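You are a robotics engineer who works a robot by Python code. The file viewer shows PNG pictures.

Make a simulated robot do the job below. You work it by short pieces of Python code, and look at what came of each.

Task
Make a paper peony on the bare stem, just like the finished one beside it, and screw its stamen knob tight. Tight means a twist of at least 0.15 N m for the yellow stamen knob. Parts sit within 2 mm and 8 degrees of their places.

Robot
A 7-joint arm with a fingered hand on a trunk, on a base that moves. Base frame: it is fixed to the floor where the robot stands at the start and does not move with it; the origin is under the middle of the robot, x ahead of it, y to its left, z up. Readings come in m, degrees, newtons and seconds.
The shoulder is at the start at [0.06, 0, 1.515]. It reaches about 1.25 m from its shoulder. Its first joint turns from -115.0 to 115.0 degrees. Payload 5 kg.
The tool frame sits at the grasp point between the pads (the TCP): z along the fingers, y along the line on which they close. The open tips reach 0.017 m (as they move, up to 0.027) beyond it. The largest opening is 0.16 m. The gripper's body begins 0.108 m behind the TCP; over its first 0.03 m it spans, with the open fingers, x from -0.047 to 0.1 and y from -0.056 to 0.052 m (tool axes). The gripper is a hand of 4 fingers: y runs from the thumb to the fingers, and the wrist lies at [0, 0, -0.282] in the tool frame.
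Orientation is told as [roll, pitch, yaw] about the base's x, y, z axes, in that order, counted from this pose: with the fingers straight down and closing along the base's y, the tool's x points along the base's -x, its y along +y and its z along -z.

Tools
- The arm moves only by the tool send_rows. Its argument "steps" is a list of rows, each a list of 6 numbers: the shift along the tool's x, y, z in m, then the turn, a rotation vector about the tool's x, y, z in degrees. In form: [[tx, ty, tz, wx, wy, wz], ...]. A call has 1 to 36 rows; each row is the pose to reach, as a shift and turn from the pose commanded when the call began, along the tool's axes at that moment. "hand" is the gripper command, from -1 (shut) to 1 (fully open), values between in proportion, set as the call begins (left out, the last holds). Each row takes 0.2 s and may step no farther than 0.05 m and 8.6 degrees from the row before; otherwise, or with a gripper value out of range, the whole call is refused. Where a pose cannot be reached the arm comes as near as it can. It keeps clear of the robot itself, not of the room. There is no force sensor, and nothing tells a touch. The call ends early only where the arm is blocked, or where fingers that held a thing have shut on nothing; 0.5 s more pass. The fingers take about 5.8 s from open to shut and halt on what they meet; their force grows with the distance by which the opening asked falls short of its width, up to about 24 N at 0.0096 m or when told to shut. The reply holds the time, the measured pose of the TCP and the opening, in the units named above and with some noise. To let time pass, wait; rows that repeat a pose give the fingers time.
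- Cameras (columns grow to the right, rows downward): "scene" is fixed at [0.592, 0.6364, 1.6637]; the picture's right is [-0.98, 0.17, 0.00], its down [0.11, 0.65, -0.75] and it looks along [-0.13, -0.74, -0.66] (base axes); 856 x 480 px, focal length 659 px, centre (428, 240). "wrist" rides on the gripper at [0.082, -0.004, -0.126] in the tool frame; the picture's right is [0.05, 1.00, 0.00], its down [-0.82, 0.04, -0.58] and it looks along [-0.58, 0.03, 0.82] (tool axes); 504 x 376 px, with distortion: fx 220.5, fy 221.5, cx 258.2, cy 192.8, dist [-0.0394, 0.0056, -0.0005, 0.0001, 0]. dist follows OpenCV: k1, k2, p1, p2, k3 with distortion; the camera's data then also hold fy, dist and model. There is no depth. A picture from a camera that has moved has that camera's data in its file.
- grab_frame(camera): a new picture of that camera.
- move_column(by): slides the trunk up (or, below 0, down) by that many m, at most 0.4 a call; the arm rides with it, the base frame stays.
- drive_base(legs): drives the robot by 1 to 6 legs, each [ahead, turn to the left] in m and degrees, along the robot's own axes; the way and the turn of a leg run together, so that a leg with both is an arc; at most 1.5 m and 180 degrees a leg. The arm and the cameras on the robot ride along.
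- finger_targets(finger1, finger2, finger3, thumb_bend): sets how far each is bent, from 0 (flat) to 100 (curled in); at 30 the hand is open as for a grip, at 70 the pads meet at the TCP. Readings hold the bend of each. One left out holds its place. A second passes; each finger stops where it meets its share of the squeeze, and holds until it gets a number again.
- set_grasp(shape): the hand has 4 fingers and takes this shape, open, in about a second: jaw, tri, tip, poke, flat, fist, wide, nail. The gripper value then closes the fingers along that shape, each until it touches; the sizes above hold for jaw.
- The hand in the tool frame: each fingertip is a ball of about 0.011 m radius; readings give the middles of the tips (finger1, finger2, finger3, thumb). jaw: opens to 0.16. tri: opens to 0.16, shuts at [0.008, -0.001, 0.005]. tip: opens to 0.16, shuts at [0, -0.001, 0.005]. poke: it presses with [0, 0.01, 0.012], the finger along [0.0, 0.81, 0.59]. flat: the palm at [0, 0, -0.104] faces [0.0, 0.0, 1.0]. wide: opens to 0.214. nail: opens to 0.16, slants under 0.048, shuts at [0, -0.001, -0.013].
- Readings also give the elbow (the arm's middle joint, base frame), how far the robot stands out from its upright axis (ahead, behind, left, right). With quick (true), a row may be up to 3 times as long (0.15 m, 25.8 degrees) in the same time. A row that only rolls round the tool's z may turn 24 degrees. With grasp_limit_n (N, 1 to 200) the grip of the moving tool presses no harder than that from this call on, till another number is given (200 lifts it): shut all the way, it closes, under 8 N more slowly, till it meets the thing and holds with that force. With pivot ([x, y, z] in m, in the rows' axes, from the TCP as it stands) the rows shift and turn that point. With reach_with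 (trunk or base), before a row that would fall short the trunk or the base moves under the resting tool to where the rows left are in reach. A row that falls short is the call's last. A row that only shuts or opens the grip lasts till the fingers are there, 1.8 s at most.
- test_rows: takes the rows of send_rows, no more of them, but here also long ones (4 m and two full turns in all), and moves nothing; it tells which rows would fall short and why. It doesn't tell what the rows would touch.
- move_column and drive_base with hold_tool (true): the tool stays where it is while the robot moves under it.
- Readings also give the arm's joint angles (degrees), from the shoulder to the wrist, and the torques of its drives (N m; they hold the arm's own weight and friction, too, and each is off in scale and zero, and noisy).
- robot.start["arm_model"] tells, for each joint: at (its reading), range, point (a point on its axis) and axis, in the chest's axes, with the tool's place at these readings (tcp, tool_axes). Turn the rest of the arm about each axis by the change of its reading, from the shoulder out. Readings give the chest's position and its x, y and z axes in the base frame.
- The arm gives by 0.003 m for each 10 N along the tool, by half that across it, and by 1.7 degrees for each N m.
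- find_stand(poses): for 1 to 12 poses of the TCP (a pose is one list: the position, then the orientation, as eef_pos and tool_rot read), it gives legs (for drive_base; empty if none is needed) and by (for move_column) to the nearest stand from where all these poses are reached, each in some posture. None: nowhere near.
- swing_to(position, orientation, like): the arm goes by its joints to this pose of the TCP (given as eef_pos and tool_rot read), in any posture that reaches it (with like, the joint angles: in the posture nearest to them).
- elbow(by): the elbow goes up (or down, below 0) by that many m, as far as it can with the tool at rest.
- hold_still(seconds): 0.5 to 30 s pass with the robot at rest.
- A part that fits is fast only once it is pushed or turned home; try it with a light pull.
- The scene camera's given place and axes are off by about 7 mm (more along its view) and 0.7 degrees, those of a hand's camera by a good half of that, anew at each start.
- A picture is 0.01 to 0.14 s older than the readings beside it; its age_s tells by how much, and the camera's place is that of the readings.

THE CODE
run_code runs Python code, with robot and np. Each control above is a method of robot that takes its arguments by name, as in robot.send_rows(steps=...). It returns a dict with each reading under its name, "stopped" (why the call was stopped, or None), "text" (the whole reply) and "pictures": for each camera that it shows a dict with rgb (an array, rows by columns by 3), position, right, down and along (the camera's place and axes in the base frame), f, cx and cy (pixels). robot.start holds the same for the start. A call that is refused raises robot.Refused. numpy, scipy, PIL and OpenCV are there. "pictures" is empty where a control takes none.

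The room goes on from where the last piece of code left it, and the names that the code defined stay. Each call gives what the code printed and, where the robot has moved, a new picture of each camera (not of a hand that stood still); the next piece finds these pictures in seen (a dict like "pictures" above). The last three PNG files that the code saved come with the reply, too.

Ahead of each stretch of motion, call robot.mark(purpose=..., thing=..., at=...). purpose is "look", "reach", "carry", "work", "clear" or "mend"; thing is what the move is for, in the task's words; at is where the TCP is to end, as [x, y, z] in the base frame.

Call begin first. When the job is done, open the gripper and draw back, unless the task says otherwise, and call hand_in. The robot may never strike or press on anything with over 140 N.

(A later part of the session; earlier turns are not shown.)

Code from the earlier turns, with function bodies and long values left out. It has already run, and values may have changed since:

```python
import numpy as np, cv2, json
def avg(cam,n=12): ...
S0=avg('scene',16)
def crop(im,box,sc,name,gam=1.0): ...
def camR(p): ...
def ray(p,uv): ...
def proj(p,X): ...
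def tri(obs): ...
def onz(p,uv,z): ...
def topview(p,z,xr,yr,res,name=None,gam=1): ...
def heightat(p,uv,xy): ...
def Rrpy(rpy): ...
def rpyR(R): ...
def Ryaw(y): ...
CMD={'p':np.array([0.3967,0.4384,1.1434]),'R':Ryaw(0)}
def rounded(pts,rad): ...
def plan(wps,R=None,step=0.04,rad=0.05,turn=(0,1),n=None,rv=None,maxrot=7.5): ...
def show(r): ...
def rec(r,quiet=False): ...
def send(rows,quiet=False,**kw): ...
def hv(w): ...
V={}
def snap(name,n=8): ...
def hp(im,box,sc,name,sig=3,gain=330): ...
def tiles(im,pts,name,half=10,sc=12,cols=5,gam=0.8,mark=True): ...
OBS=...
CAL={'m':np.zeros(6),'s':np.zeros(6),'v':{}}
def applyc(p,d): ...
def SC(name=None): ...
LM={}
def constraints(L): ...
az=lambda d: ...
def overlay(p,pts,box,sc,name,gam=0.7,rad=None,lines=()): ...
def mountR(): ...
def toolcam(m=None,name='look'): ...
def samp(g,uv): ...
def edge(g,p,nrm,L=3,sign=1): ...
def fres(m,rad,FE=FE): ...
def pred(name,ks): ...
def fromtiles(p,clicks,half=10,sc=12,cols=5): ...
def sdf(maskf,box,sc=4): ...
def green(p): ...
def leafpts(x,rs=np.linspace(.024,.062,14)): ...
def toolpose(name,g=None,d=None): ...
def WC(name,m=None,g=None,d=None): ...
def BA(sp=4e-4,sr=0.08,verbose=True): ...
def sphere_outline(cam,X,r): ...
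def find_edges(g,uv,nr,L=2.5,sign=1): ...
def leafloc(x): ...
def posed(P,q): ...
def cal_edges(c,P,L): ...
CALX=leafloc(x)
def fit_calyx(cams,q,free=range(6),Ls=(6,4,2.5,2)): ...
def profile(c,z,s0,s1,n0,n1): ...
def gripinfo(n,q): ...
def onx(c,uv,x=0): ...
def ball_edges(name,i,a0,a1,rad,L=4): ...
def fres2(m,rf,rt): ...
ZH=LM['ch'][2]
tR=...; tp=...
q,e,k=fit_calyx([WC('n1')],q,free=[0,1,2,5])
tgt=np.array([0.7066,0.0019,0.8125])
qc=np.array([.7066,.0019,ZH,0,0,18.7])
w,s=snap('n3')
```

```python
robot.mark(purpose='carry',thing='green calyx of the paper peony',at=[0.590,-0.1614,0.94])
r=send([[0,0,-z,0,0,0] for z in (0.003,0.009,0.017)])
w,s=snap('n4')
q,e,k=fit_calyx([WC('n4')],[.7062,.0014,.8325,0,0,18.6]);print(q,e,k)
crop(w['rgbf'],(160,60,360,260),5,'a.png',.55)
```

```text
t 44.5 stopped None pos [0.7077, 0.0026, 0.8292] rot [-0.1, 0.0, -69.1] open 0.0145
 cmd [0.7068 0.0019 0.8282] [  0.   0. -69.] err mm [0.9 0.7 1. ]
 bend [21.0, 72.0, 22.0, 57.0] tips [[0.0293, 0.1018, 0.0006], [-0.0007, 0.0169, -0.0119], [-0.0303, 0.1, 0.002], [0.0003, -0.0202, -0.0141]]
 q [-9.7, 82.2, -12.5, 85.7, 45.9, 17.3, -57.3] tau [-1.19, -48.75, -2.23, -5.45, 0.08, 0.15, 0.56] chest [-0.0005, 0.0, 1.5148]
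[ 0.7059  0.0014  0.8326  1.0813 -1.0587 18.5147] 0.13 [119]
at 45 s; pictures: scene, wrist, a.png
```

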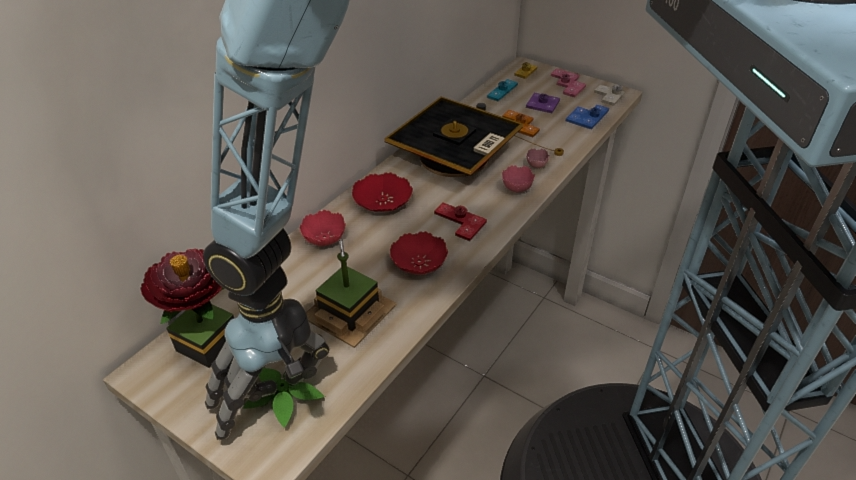

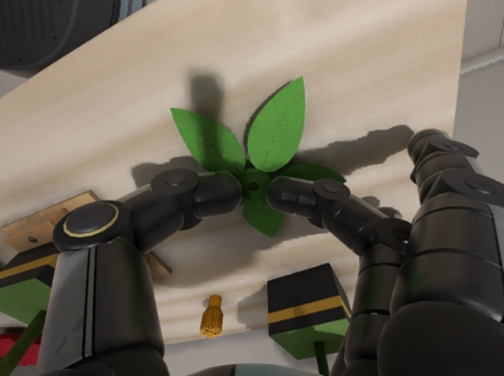

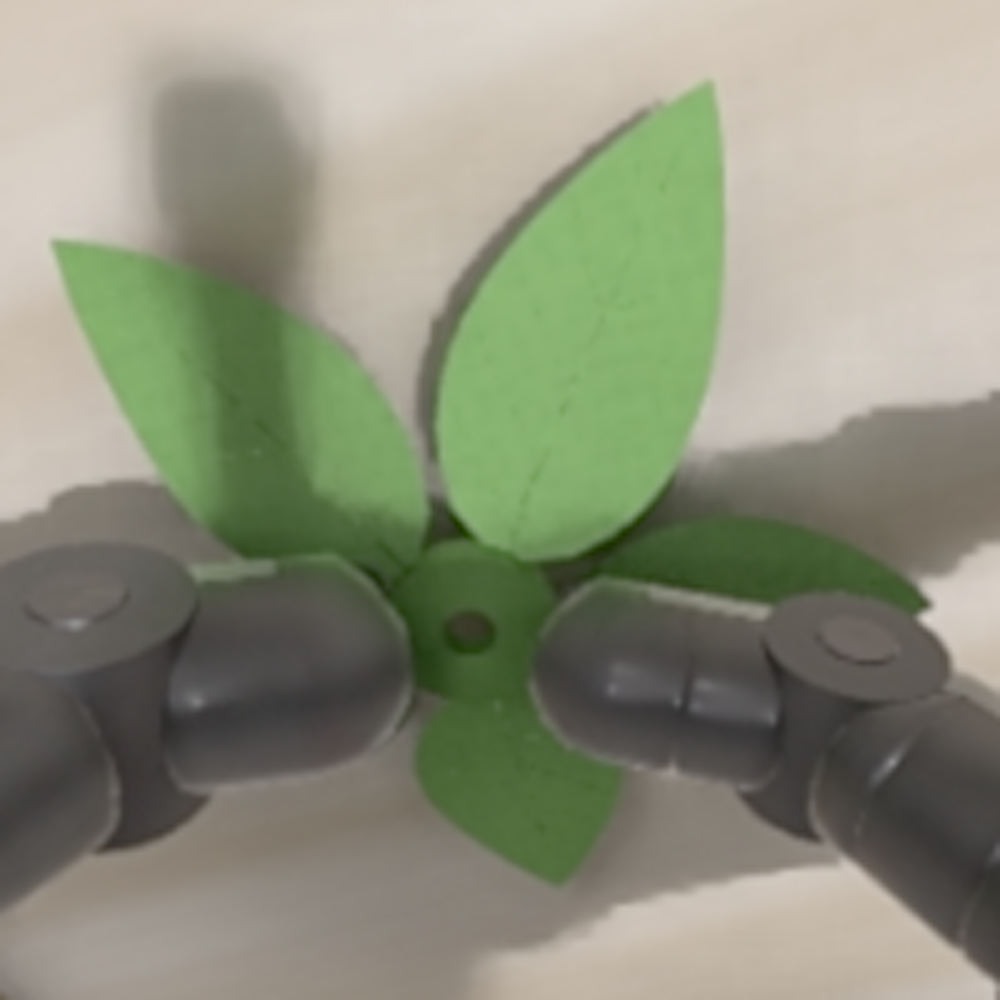

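```python
yawP=-69+(45.2-18.55); Rp=Ryaw(yawP); PIN=LM['pin'].copy()
st=PIN+Rp@np.array([0.065,0.02,0]); st[2]=0.988
r=send(plan([[0.69,-0.008,0.97],st],Rp,step=0.03,rad=0.08,turn=(0.1,0.9)))
w,s=snap('s1',12)
p=pred('s1',['pin','TL','TN','TR','TF','PL','PN','PR','PF','s1','s2','knob','Ch','mknob']); tiles(w['rgbf'],p,'a.png')
crop(w['rgbf'],(140,50,380,290),5,'b.png',.6)
```

```text
t 47.8 stopped None pos [0.5569, -0.103, 0.9883] rot [0.1, 0.0, -42.4] open 0.0145
 cmd [ 0.5558 -0.1028  0.988 ] [  0.     0.   -42.35] err mm [ 1.102  -0.1912  0.3   ]
 bend [23.0, 72.0, 23.0, 57.0] tips [[0.0298, 0.1004, 0.0017], [-0.0007, 0.0169, -0.0119], [-0.0303, 0.1, 0.002], [0.0003, -0.0202, -0.0141]]
 q [11.2, 59.6, -0.7, 119.0, 27.5, 1.5, -86.6] tau [-0.81, -41.85, 1.36, -2.72, 0.07, 0.22, 0.56] chest [-0.0001, -0.0004, 1.5144]
at 48 s; pictures: scene, wrist, a.png, b.png
```

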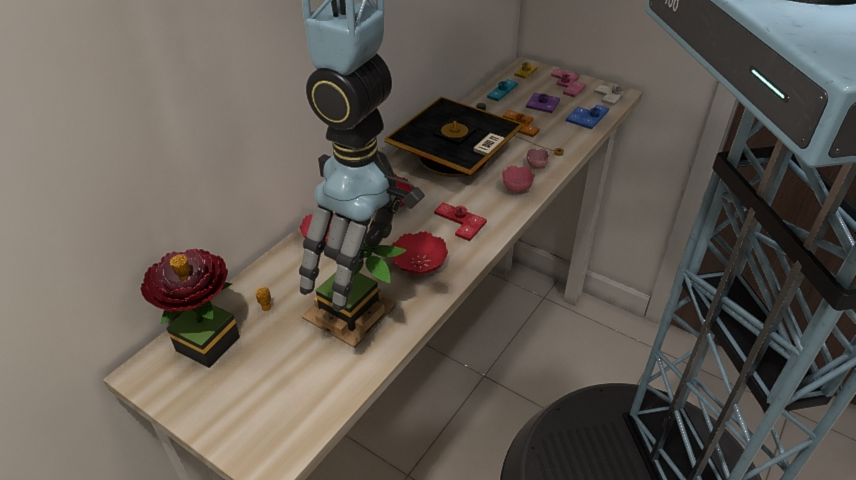

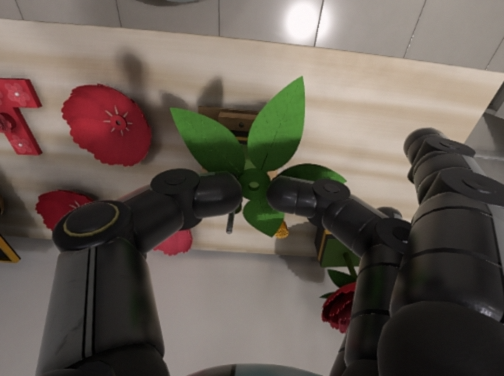

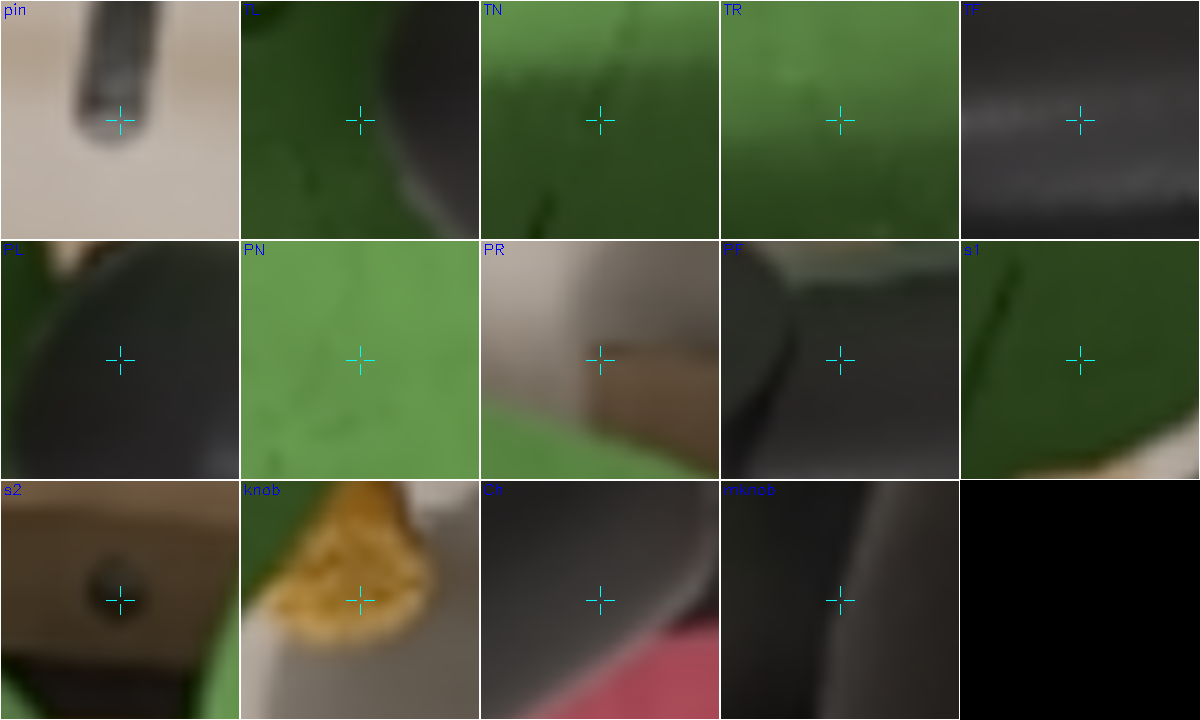

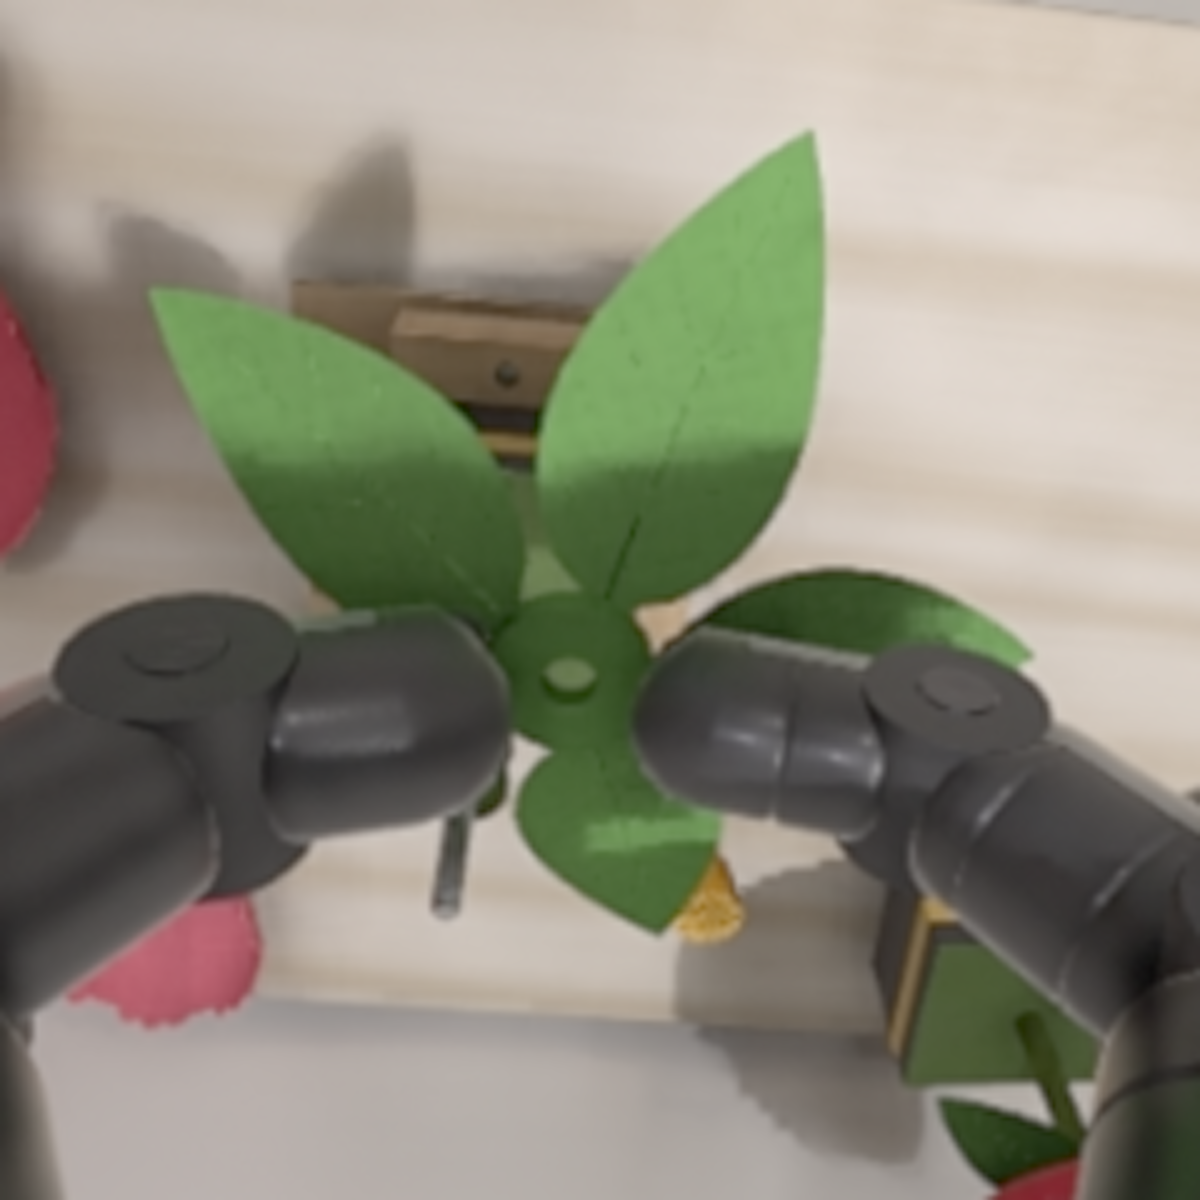

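```python
OBS['s1']=fromtiles(p,{'pin':(111,126),'PR':(584,346),'s2':(117,591)})
tiles(S0['rgbf'],{'pin':OBS['scene']['pin'],'col':(343,256.2),'Bh':(419.2,261.2),'Ah':(382.8,198)},'a.png',half=8,sc=18,cols=4,gam=1)
tiles(w['rgbf'],{'pin':OBS['s1']['pin'],'hole':(253.8,186),'Bh':(119.5,121.5),'m2':(327.5,269.8)},'b.png',half=8,sc=18,cols=4,gam=.6)
crop(s['rgbf'],(290,200,430,320),8,'c.png',.7)
q,e,k=fit_calyx([WC('s1')],[*(CMD['p']+[-.0005,-.0008,.0044]),1,-1,45.2]);tp,tR=toolpose('s1');print(q,e,k,(q[:3]-tp)@tR)
```

```text
[ 0.5555 -0.1038  0.9921  1.4792 -0.4122 45.1431] 0.14 [119] [-0.0004 -0.0009 -0.0041]
at 48 s; pictures: a.png, b.png, c.png
```

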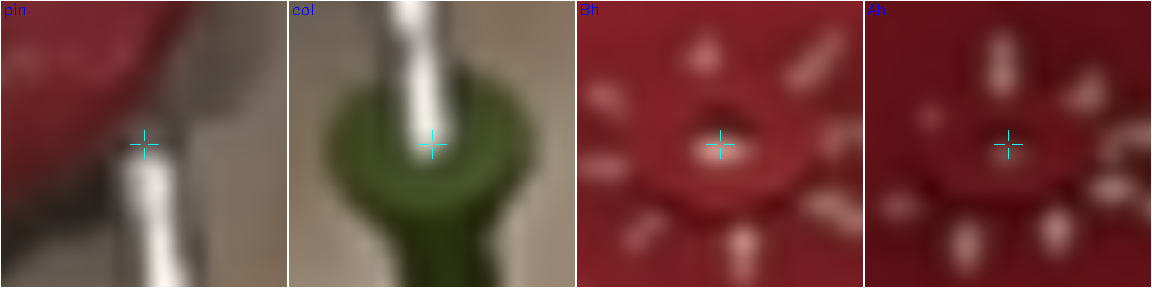

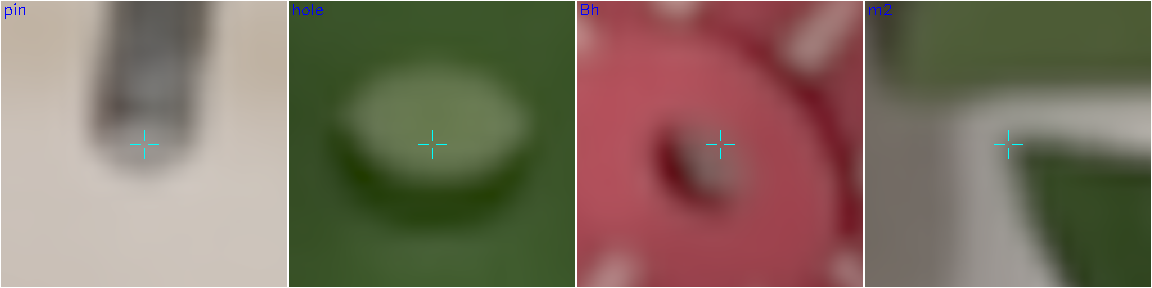

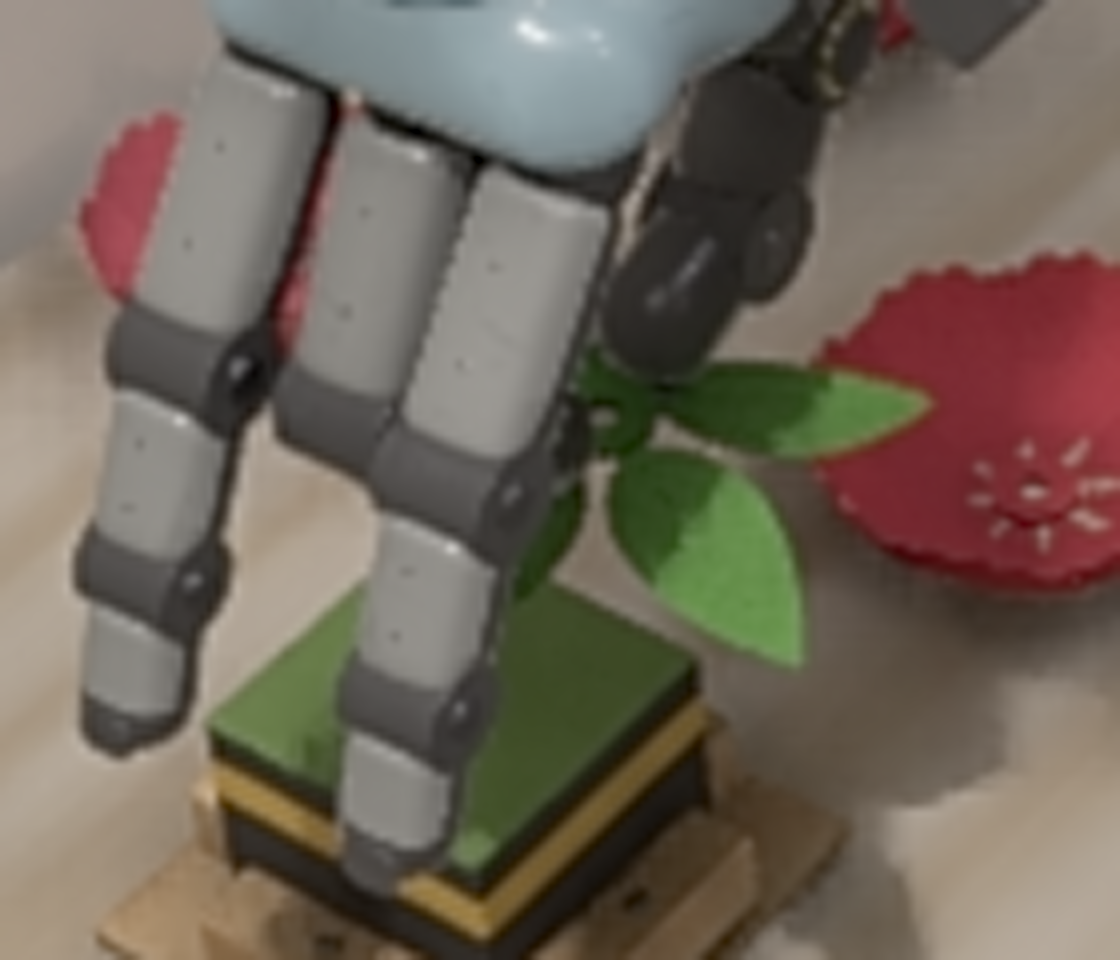

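```python
OBS['scene']['pin']=(340.7,240.0); OBS['scene']['Bh']=(419.2,260.8); OBS['s1']['Bh']=(118.4,122.7); OBS['s1']['m2']=(327.3,269.2)
LM['Bh']=onz(SC(),OBS['scene']['Bh'],.802)
BA(verbose=['c0','ch','pin','PL','TL','TR','knob','Bh','Ch','mknob','m0'])
PIN=LM['pin'].copy(); print('collar',heightat(SC(),(342.9,256.1),PIN))
tc=toolcam(None,'s1'); HT=onz(tc,(253.94,186.2),-0.0041); print('hole in tool',HT)
dv=CAL['v']['s1']; _,tR=toolpose('s1')
tgt=PIN+[0,0,0.0033+0.002]-tR@HT-dv[:3]; print(tgt)
```

```text
scene rms 0.19 {}
start rms 0.23 {}
look rms 0.16 {}
calyx_pre rms 0.19 {}
calyx_low rms 0.12 {}
s1 rms 0.16 {}
mount [2.0358 0.2555 8.4339] [-0.2618 -0.1871  0.1343] sd [0.4444 0.4778 0.6711] [0.1327 0.1318 0.1095]
scene [  5.5342   0.9057 -12.5831] [-0.2483 -0.0353  0.4344] g [ 0.0127  0.0806 -0.0018]
start [0.21 0.01 0.1 ] [-0.04 -0.12  0.09]
look [-0.05 -0.12  0.21] [-0.06  0.05  0.07]
calyx_pre [-0.12  0.03 -0.39] [ 0.03  0.03 -0.  ]
calyx_low [-0.19  0.15  0.09] [ 0.04 -0.01 -0.07]
s1 [ 0.36 -0.08  0.02] [-0.   -0.09 -0.02]
c0 [ 0.7446 -0.0481  0.798 ] [0.5 0.6 0.8]
ch [0.6995 0.     0.8149] [0.5 0.6 0.9]
pin [ 0.5899 -0.1616  0.9697] [0.6 0.7 0.8]
PL [ 0.6742 -0.1616  0.8035] [0.6 0.7 0.8]
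TL [ 0.6431 -0.1618  0.8631] [0.6 0.7 0.9]
TR [ 0.5365 -0.1615  0.8631] [0.7 0.7 0.9]
knob [ 0.7366 -0.1959  0.8418] [0.8 1.4 1.5]
Bh [ 0.4468 -0.2666  0.8015] [1.1 3.  3.6]
Ch [ 0.622  -0.3663  0.8056] [1.1 2.1 2.3]
mknob [ 0.8334 -0.1318  0.9934] [1.1 1.2 1.8]
m0 [ 0.7976 -0.0766  0.9145] [0.5 0.6 0.7]
collar [ 0.5899 -0.1616  0.9339]
hole in tool [ 0.     -0.0008 -0.0041]
[ 0.5902 -0.161   0.9709]
at 48 s; pictures: none, as the robot has not moved
```

```python
r=send(plan([[tgt[0],tgt[1],0.988],tgt],step=0.016,rad=0.02))
w,s=snap('s2',12)
def circ(c,r,n=40): t=np.linspace(0,2*np.pi,n); return np.array(c)+r*np.c_[np.cos(t),np.sin(t),0*t]
crop(w['rgbf'],(224,156,284,216),16,'a.png',.55)
p=pred('s2',['pin','TL','TN','TR','TF','PL','PN','PR','PF','s1','s2','knob','Ch','Bh','m2']); tiles(w['rgbf'],p,'b.png')
crop(s['rgbf'],(290,190,410,300),9,'c.png',.7)
```

```text
t 49.7 stopped None pos [0.5911, -0.161, 0.972] rot [0.0, 0.1, -42.4] open 0.0145
 cmd [ 0.5902 -0.161   0.9709] [  0.     0.   -42.35] err mm [ 0.9386 -0.0418  1.1247]
 bend [23.0, 72.0, 23.0, 57.0] tips [[0.0298, 0.1004, 0.0017], [-0.0007, 0.0169, -0.0119], [-0.0303, 0.1, 0.002], [0.0003, -0.0202, -0.0141]]
 q [14.3, 62.5, -3.1, 111.4, 24.4, 6.8, -87.4] tau [-0.72, -43.57, 1.77, -4.7, 0.12, 0.14, 0.55] chest [-0.0002, -0.0005, 1.5145]
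at 50 s; pictures: scene, wrist, a.png, b.png, c.png
```

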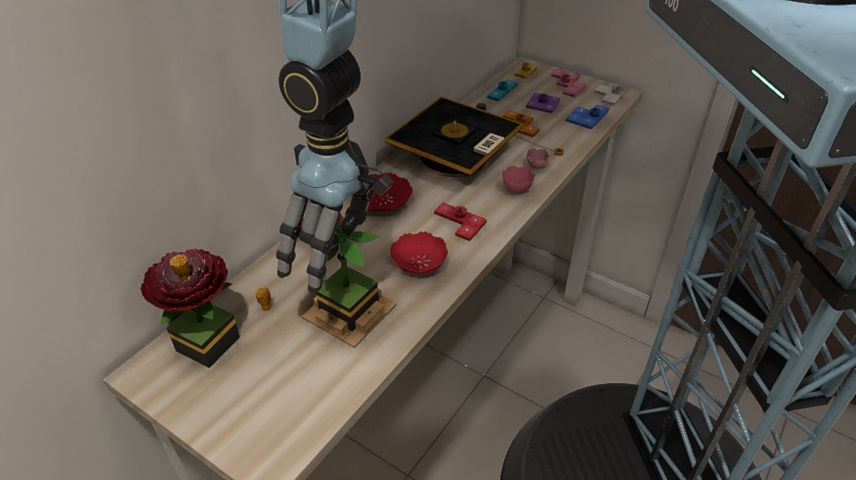

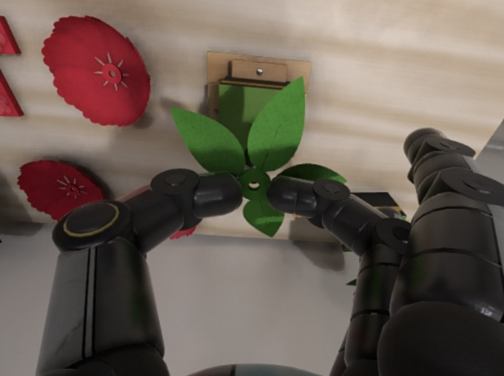

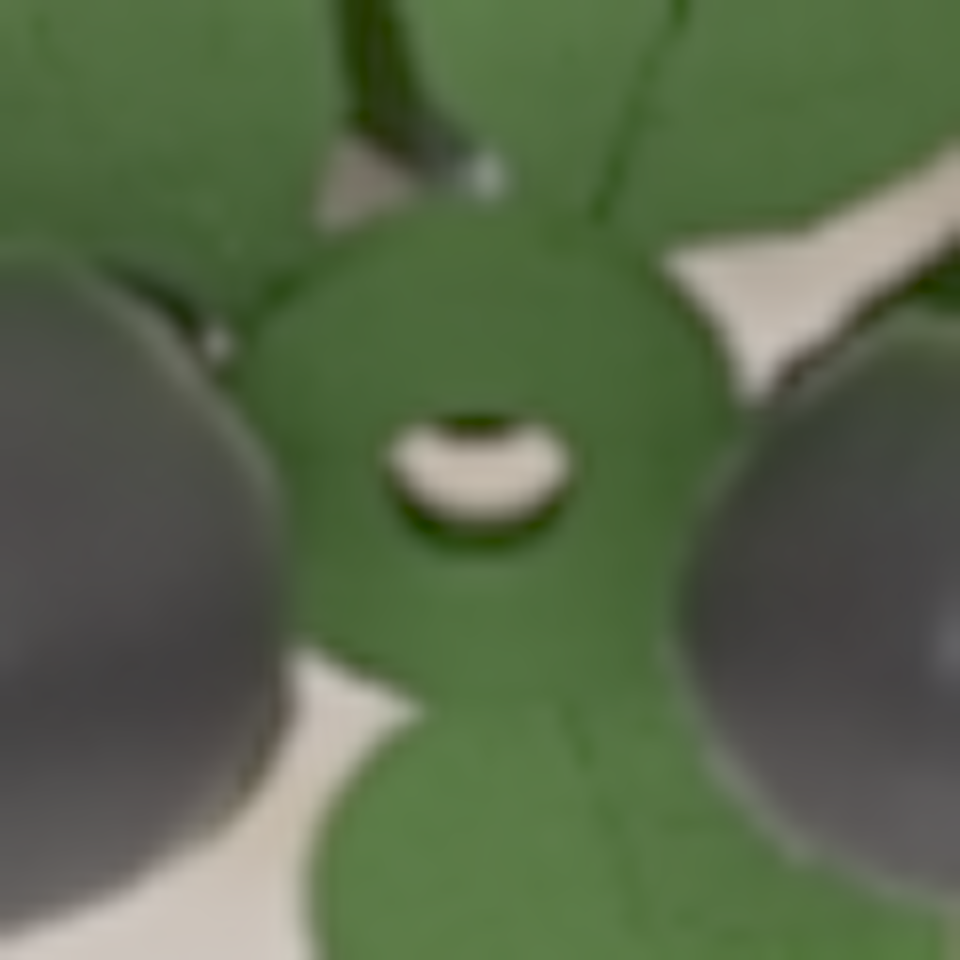

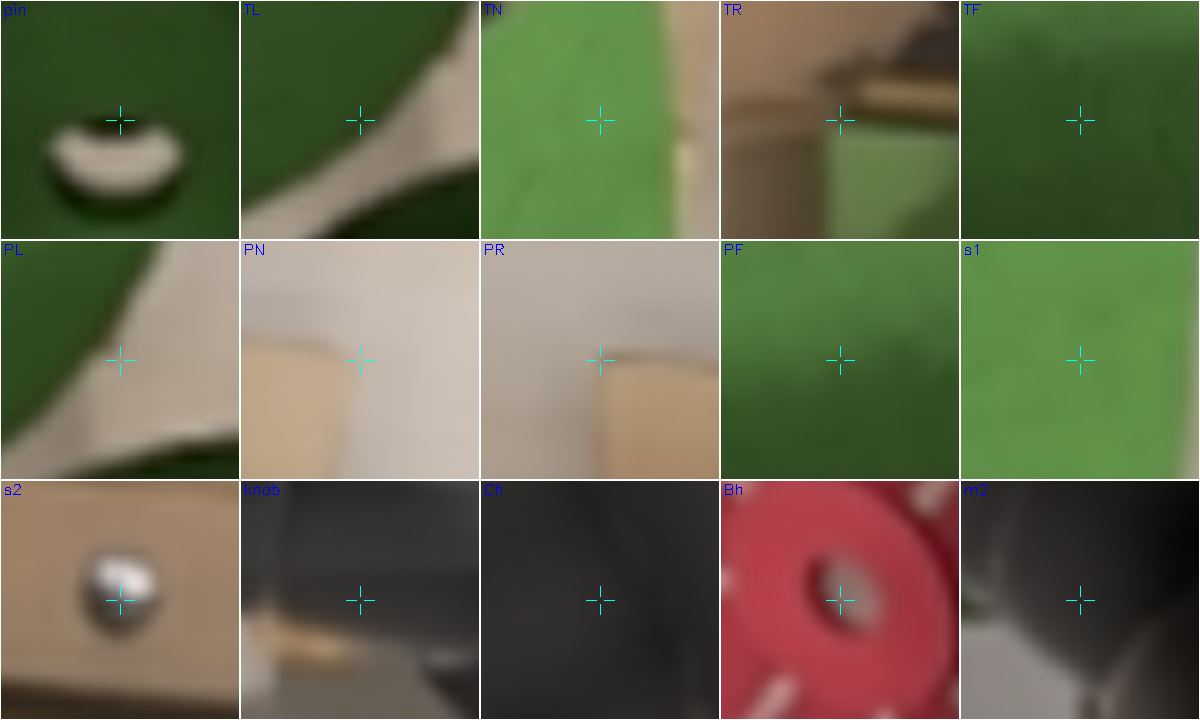

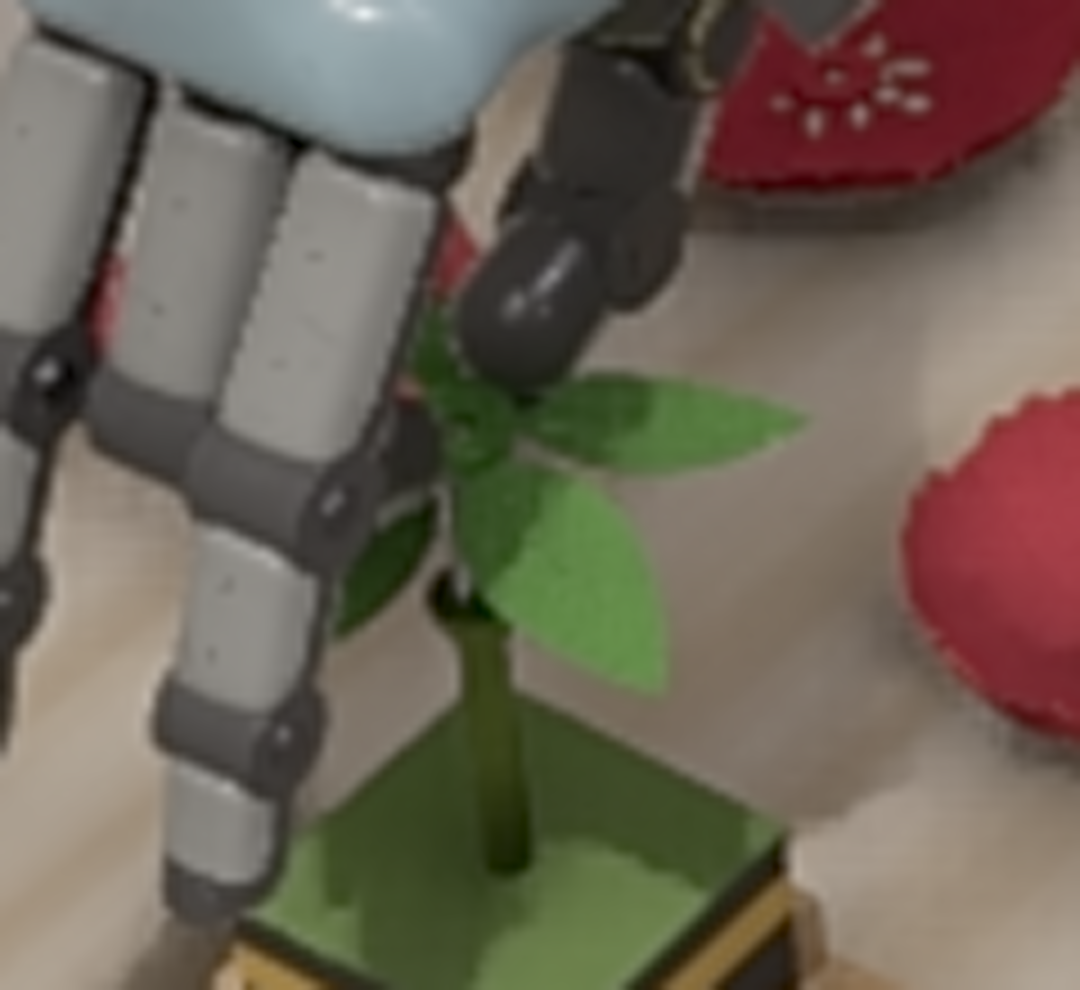

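```python
OBS['s2']=fromtiles(p,{'TR':(828,122),'PN':(359,349),'PR':(597,357),'s2':(120,595),'Bh':(842,597)})
BA(verbose=['pin','TL','TR','Bh'])
tp,tR=toolpose('s2')
qw,e,k=fit_calyx([WC('s2')],[*(tp+tR@HT),1.4,-.4,45.2]);print(qw,e,k,(qw[:3]-tp)@tR)
qs,e,k=fit_calyx([SC('s2')],qw,free=[0,2],Ls=(2,2,1.5));print(qs,e,k)
print('hole px',proj(SC(),qs[:3]),proj(SC(),qw[:3]),'pin axis px',proj(SC(),[*LM['pin'][:2],qs[2]]),proj(SC(),LM['pin']),proj(SC(),[*LM['pin'][:2],.934]))
print('pin in tool',(LM['pin']-tp)@tR,'hole',HT)
overlay(SC('s2'),[],(315,215,385,275),16,'a.png',lines=list(posed(CALX,qs))+[circ(qs[:3],.0035),circ(LM['pin'],.0025)])
overlay(WC('s2'),[],(239,171,269,201),30,'b.png',gam=.5,lines=[circ(tp+tR@HT,.0036),circ(tp+tR@HT-[0,0,.0033],.0036),circ(LM['pin'],.0025)])
```

```text
scene rms 0.18 {}
start rms 0.24 {}
look rms 0.18 {}
calyx_pre rms 0.19 {}
calyx_low rms 0.13 {}
s1 rms 0.15 {}
s2 rms 0.15 {}
mount [2.0847 0.2149 8.4332] [-0.2731 -0.2107  0.1634] sd [0.4282 0.4712 0.6696] [0.1296 0.1234 0.1047]
scene [  5.8409   0.2642 -13.0067] [-0.2799 -0.0395  0.4408] g [ 0.0222  0.0815 -0.0033]
start [0.23 0.04 0.09] [-0.04 -0.12  0.11]
look [-0.07 -0.19  0.21] [-0.05  0.06  0.11]
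calyx_pre [-0.15  0.06 -0.38] [0.04 0.04 0.  ]
calyx_low [-0.23  0.19  0.09] [ 0.04 -0.01 -0.06]
s1 [ 0.24 -0.1  -0.04] [ 0.02 -0.11 -0.02]
s2 [0.17 0.02 0.06] [-0.02 -0.01 -0.04]
pin [ 0.5898 -0.1619  0.9695] [0.6 0.6 0.8]
TL [ 0.6429 -0.1619  0.8629] [0.6 0.6 0.9]
TR [ 0.5362 -0.162   0.8629] [0.6 0.6 0.9]
Bh [ 0.4468 -0.2659  0.8018] [0.9 1.5 2.1]
[ 0.5898 -0.1619  0.9751  1.515  -0.3806 44.9404] 0.11 [107] [-0.0003 -0.001  -0.0042]
[ 0.59   -0.1619  0.9756  1.515  -0.3806 44.9404] 0.19 [81]
hole px [[340.3074 236.9928]] [[340.4539 237.1846]] pin axis px [[340.4473 236.977 ]] [[340.8052 239.8353]] [[342.826  255.9726]]
pin in tool [-0.0002 -0.001   0.0015] hole [ 0.     -0.0008 -0.0041]
at 50 s; pictures: a.png, b.png
```

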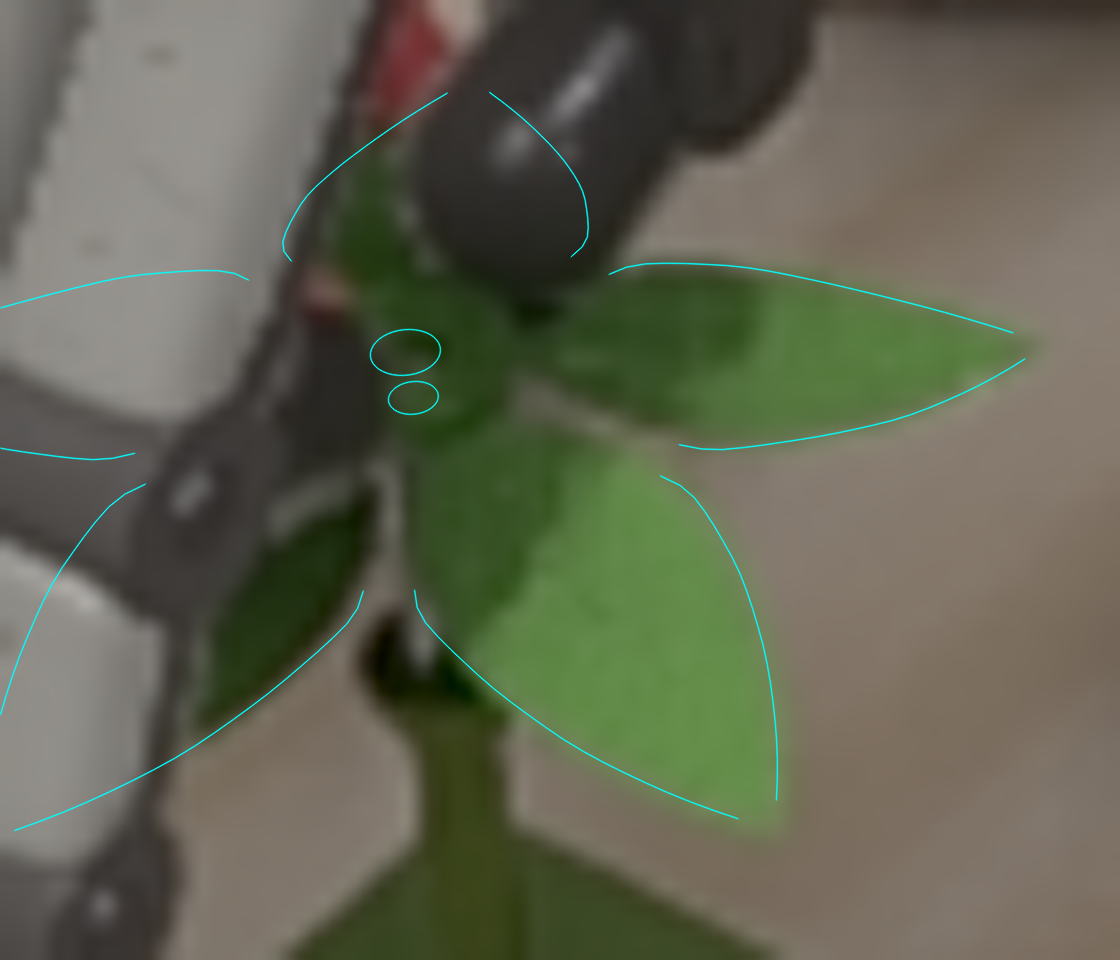

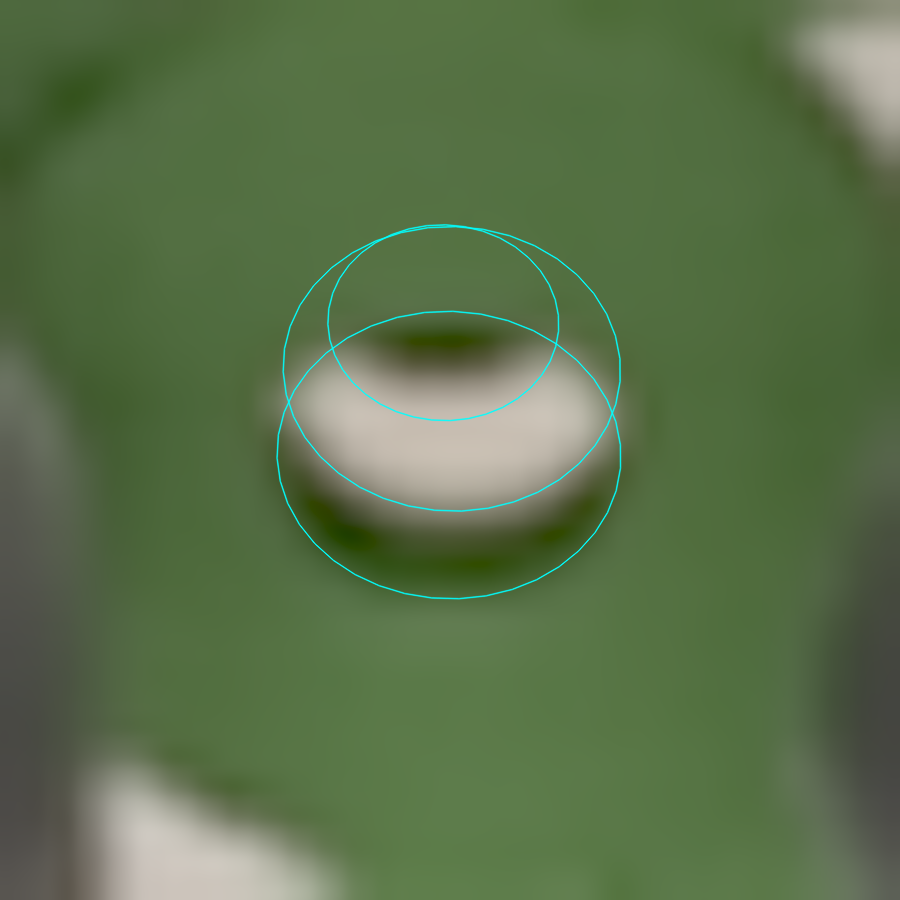

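```python
PIN=LM['pin'].copy()
d=CMD['R']@np.array([0.0001,-0.0002,0])
r=send(plan([CMD['p']+d+[0,0,-0.0065]],n=4))
w,s=snap('s3',12)
tp,tR=toolpose('s3')
qw,e,k=fit_calyx([WC('s3')],[*(tp+tR@HT),1.4,-.4,45.2]);print(qw,e,k,(qw[:3]-tp)@tR)
overlay(WC('s3'),[],(234,166,274,206),22,'b.png',gam=.5,lines=[circ(tp+tR@HT,.0036),circ(LM['pin'],.0025)])
crop(w['rgbf'],(234,166,274,206),22,'a.png',.5)
```

```text
t 50.8 stopped None pos [0.5908, -0.1617, 0.9644] rot [0.0, 0.1, -42.4] open 0.0145
 cmd [ 0.59   -0.161   0.9644] [  0.     0.   -42.35] err mm [ 0.8472 -0.6613  0.0247]
 bend [23.0, 72.0, 23.0, 57.0] tips [[0.0298, 0.1004, 0.0017], [-0.0007, 0.0169, -0.0119], [-0.0303, 0.1, 0.002], [0.0003, -0.0202, -0.0141]]
 q [14.5, 63.3, -2.8, 111.0, 24.3, 6.4, -87.4] tau [-0.88, -45.25, 1.4, -4.34, 0.2, 0.16, 0.49] chest [-0.0001, -0.0005, 1.5144]
[ 0.5895 -0.162   0.9686  1.5657 -0.3551 44.9737] 0.13 [106] [-0.0003 -0.001  -0.0042]
at 51 s; pictures: scene, wrist, b.png, a.png
```

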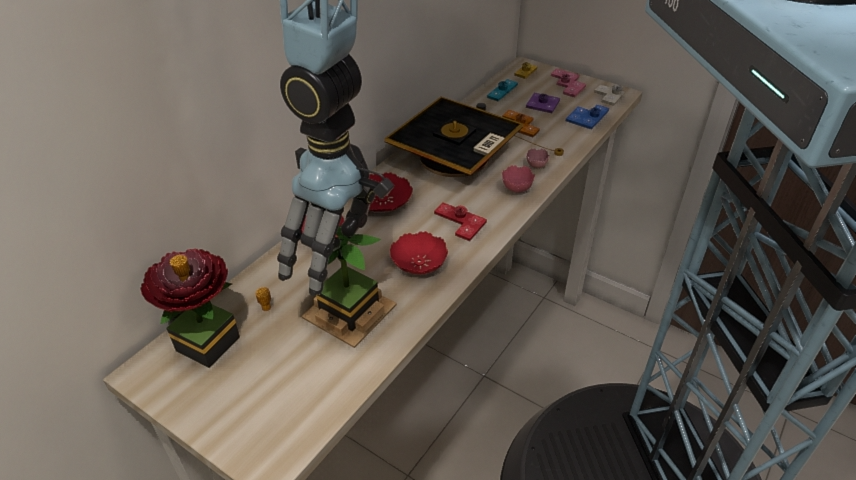

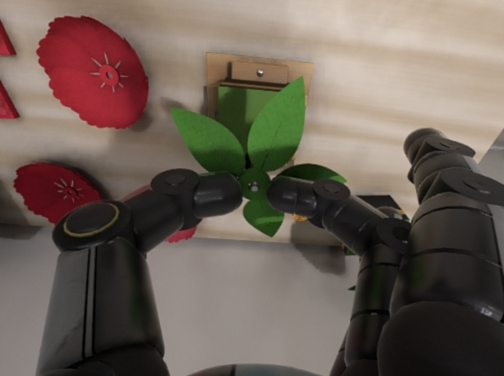

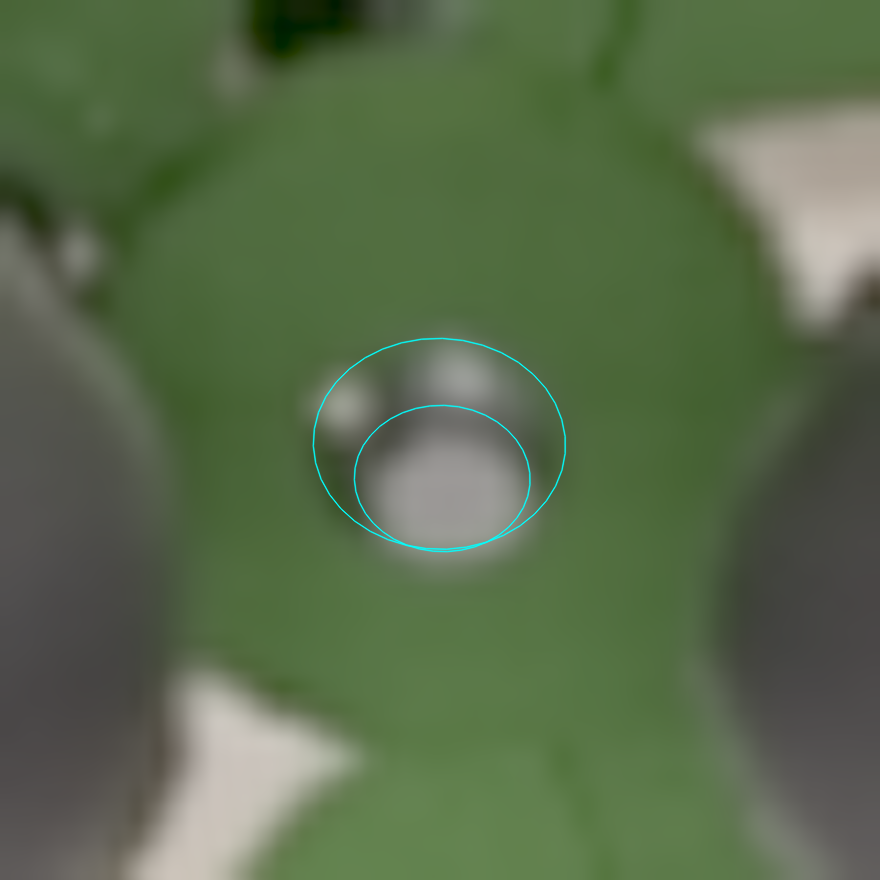

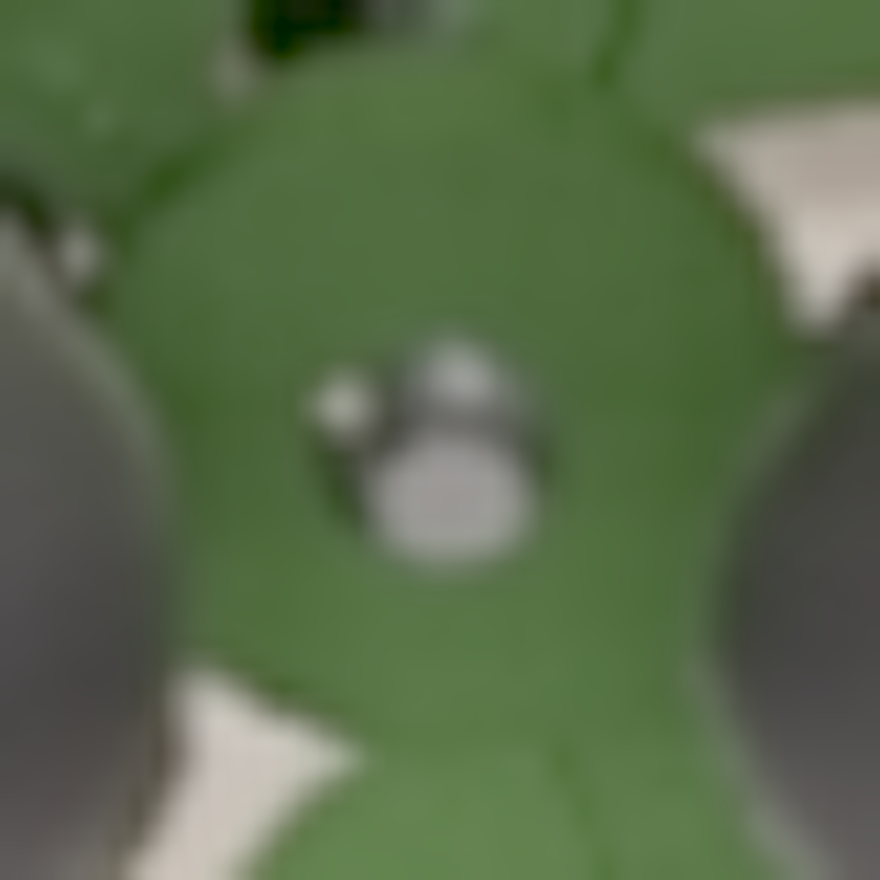

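```python
OBS['s3']={'pin':(234+451/22,166+500/22)}
d=CMD['R']@np.array([0,0.0002,0])
r=send(plan([np.r_[(CMD['p']+d)[:2],0.9342]],step=0.008))
w,s=snap('s4',12)
tp,tR=toolpose('s4')
qw,e,k=fit_calyx([WC('s4')],[*(tp+tR@HT),1.4,-.4,45.2]);print(qw,e,k,(qw[:3]-tp)@tR)
crop(w['rgbf'],(204,146,304,246),10,'a.png',.5)
p3=pred('s3',['TR','PN','PR','s2','Bh']); tiles(V['s3']['w']['rgbf'],p3,'b.png')
p4=pred('s4',['TR','PN','PR','s2','Bh','pin']); tiles(w['rgbf'],p4,'c.png')
```

```text
t 52.3 stopped None pos [0.5906, -0.161, 0.9352] rot [0.0, 0.1, -42.4] open 0.0151
 cmd [ 0.5901 -0.1609  0.9342] [  0.     0.   -42.35] err mm [ 0.5125 -0.1092  1.    ]
 bend [23.0, 72.0, 23.0, 57.0] tips [[0.0298, 0.1004, 0.0017], [-0.0007, 0.0169, -0.0119], [-0.0303, 0.1, 0.002], [0.0003, -0.0202, -0.0141]]
 q [15.1, 66.7, -2.1, 108.9, 23.8, 4.9, -87.2] tau [-1.28, -44.45, 1.46, -3.4, 0.26, 0.06, 0.48] chest [-0.0002, -0.0005, 1.5145]
[ 0.5898 -0.1617  0.9384  0.6412 -0.0767 44.5041] 0.18 [102] [-0.0004 -0.0008 -0.0042]
at 52 s; pictures: scene, wrist, a.png, b.png, c.png
```

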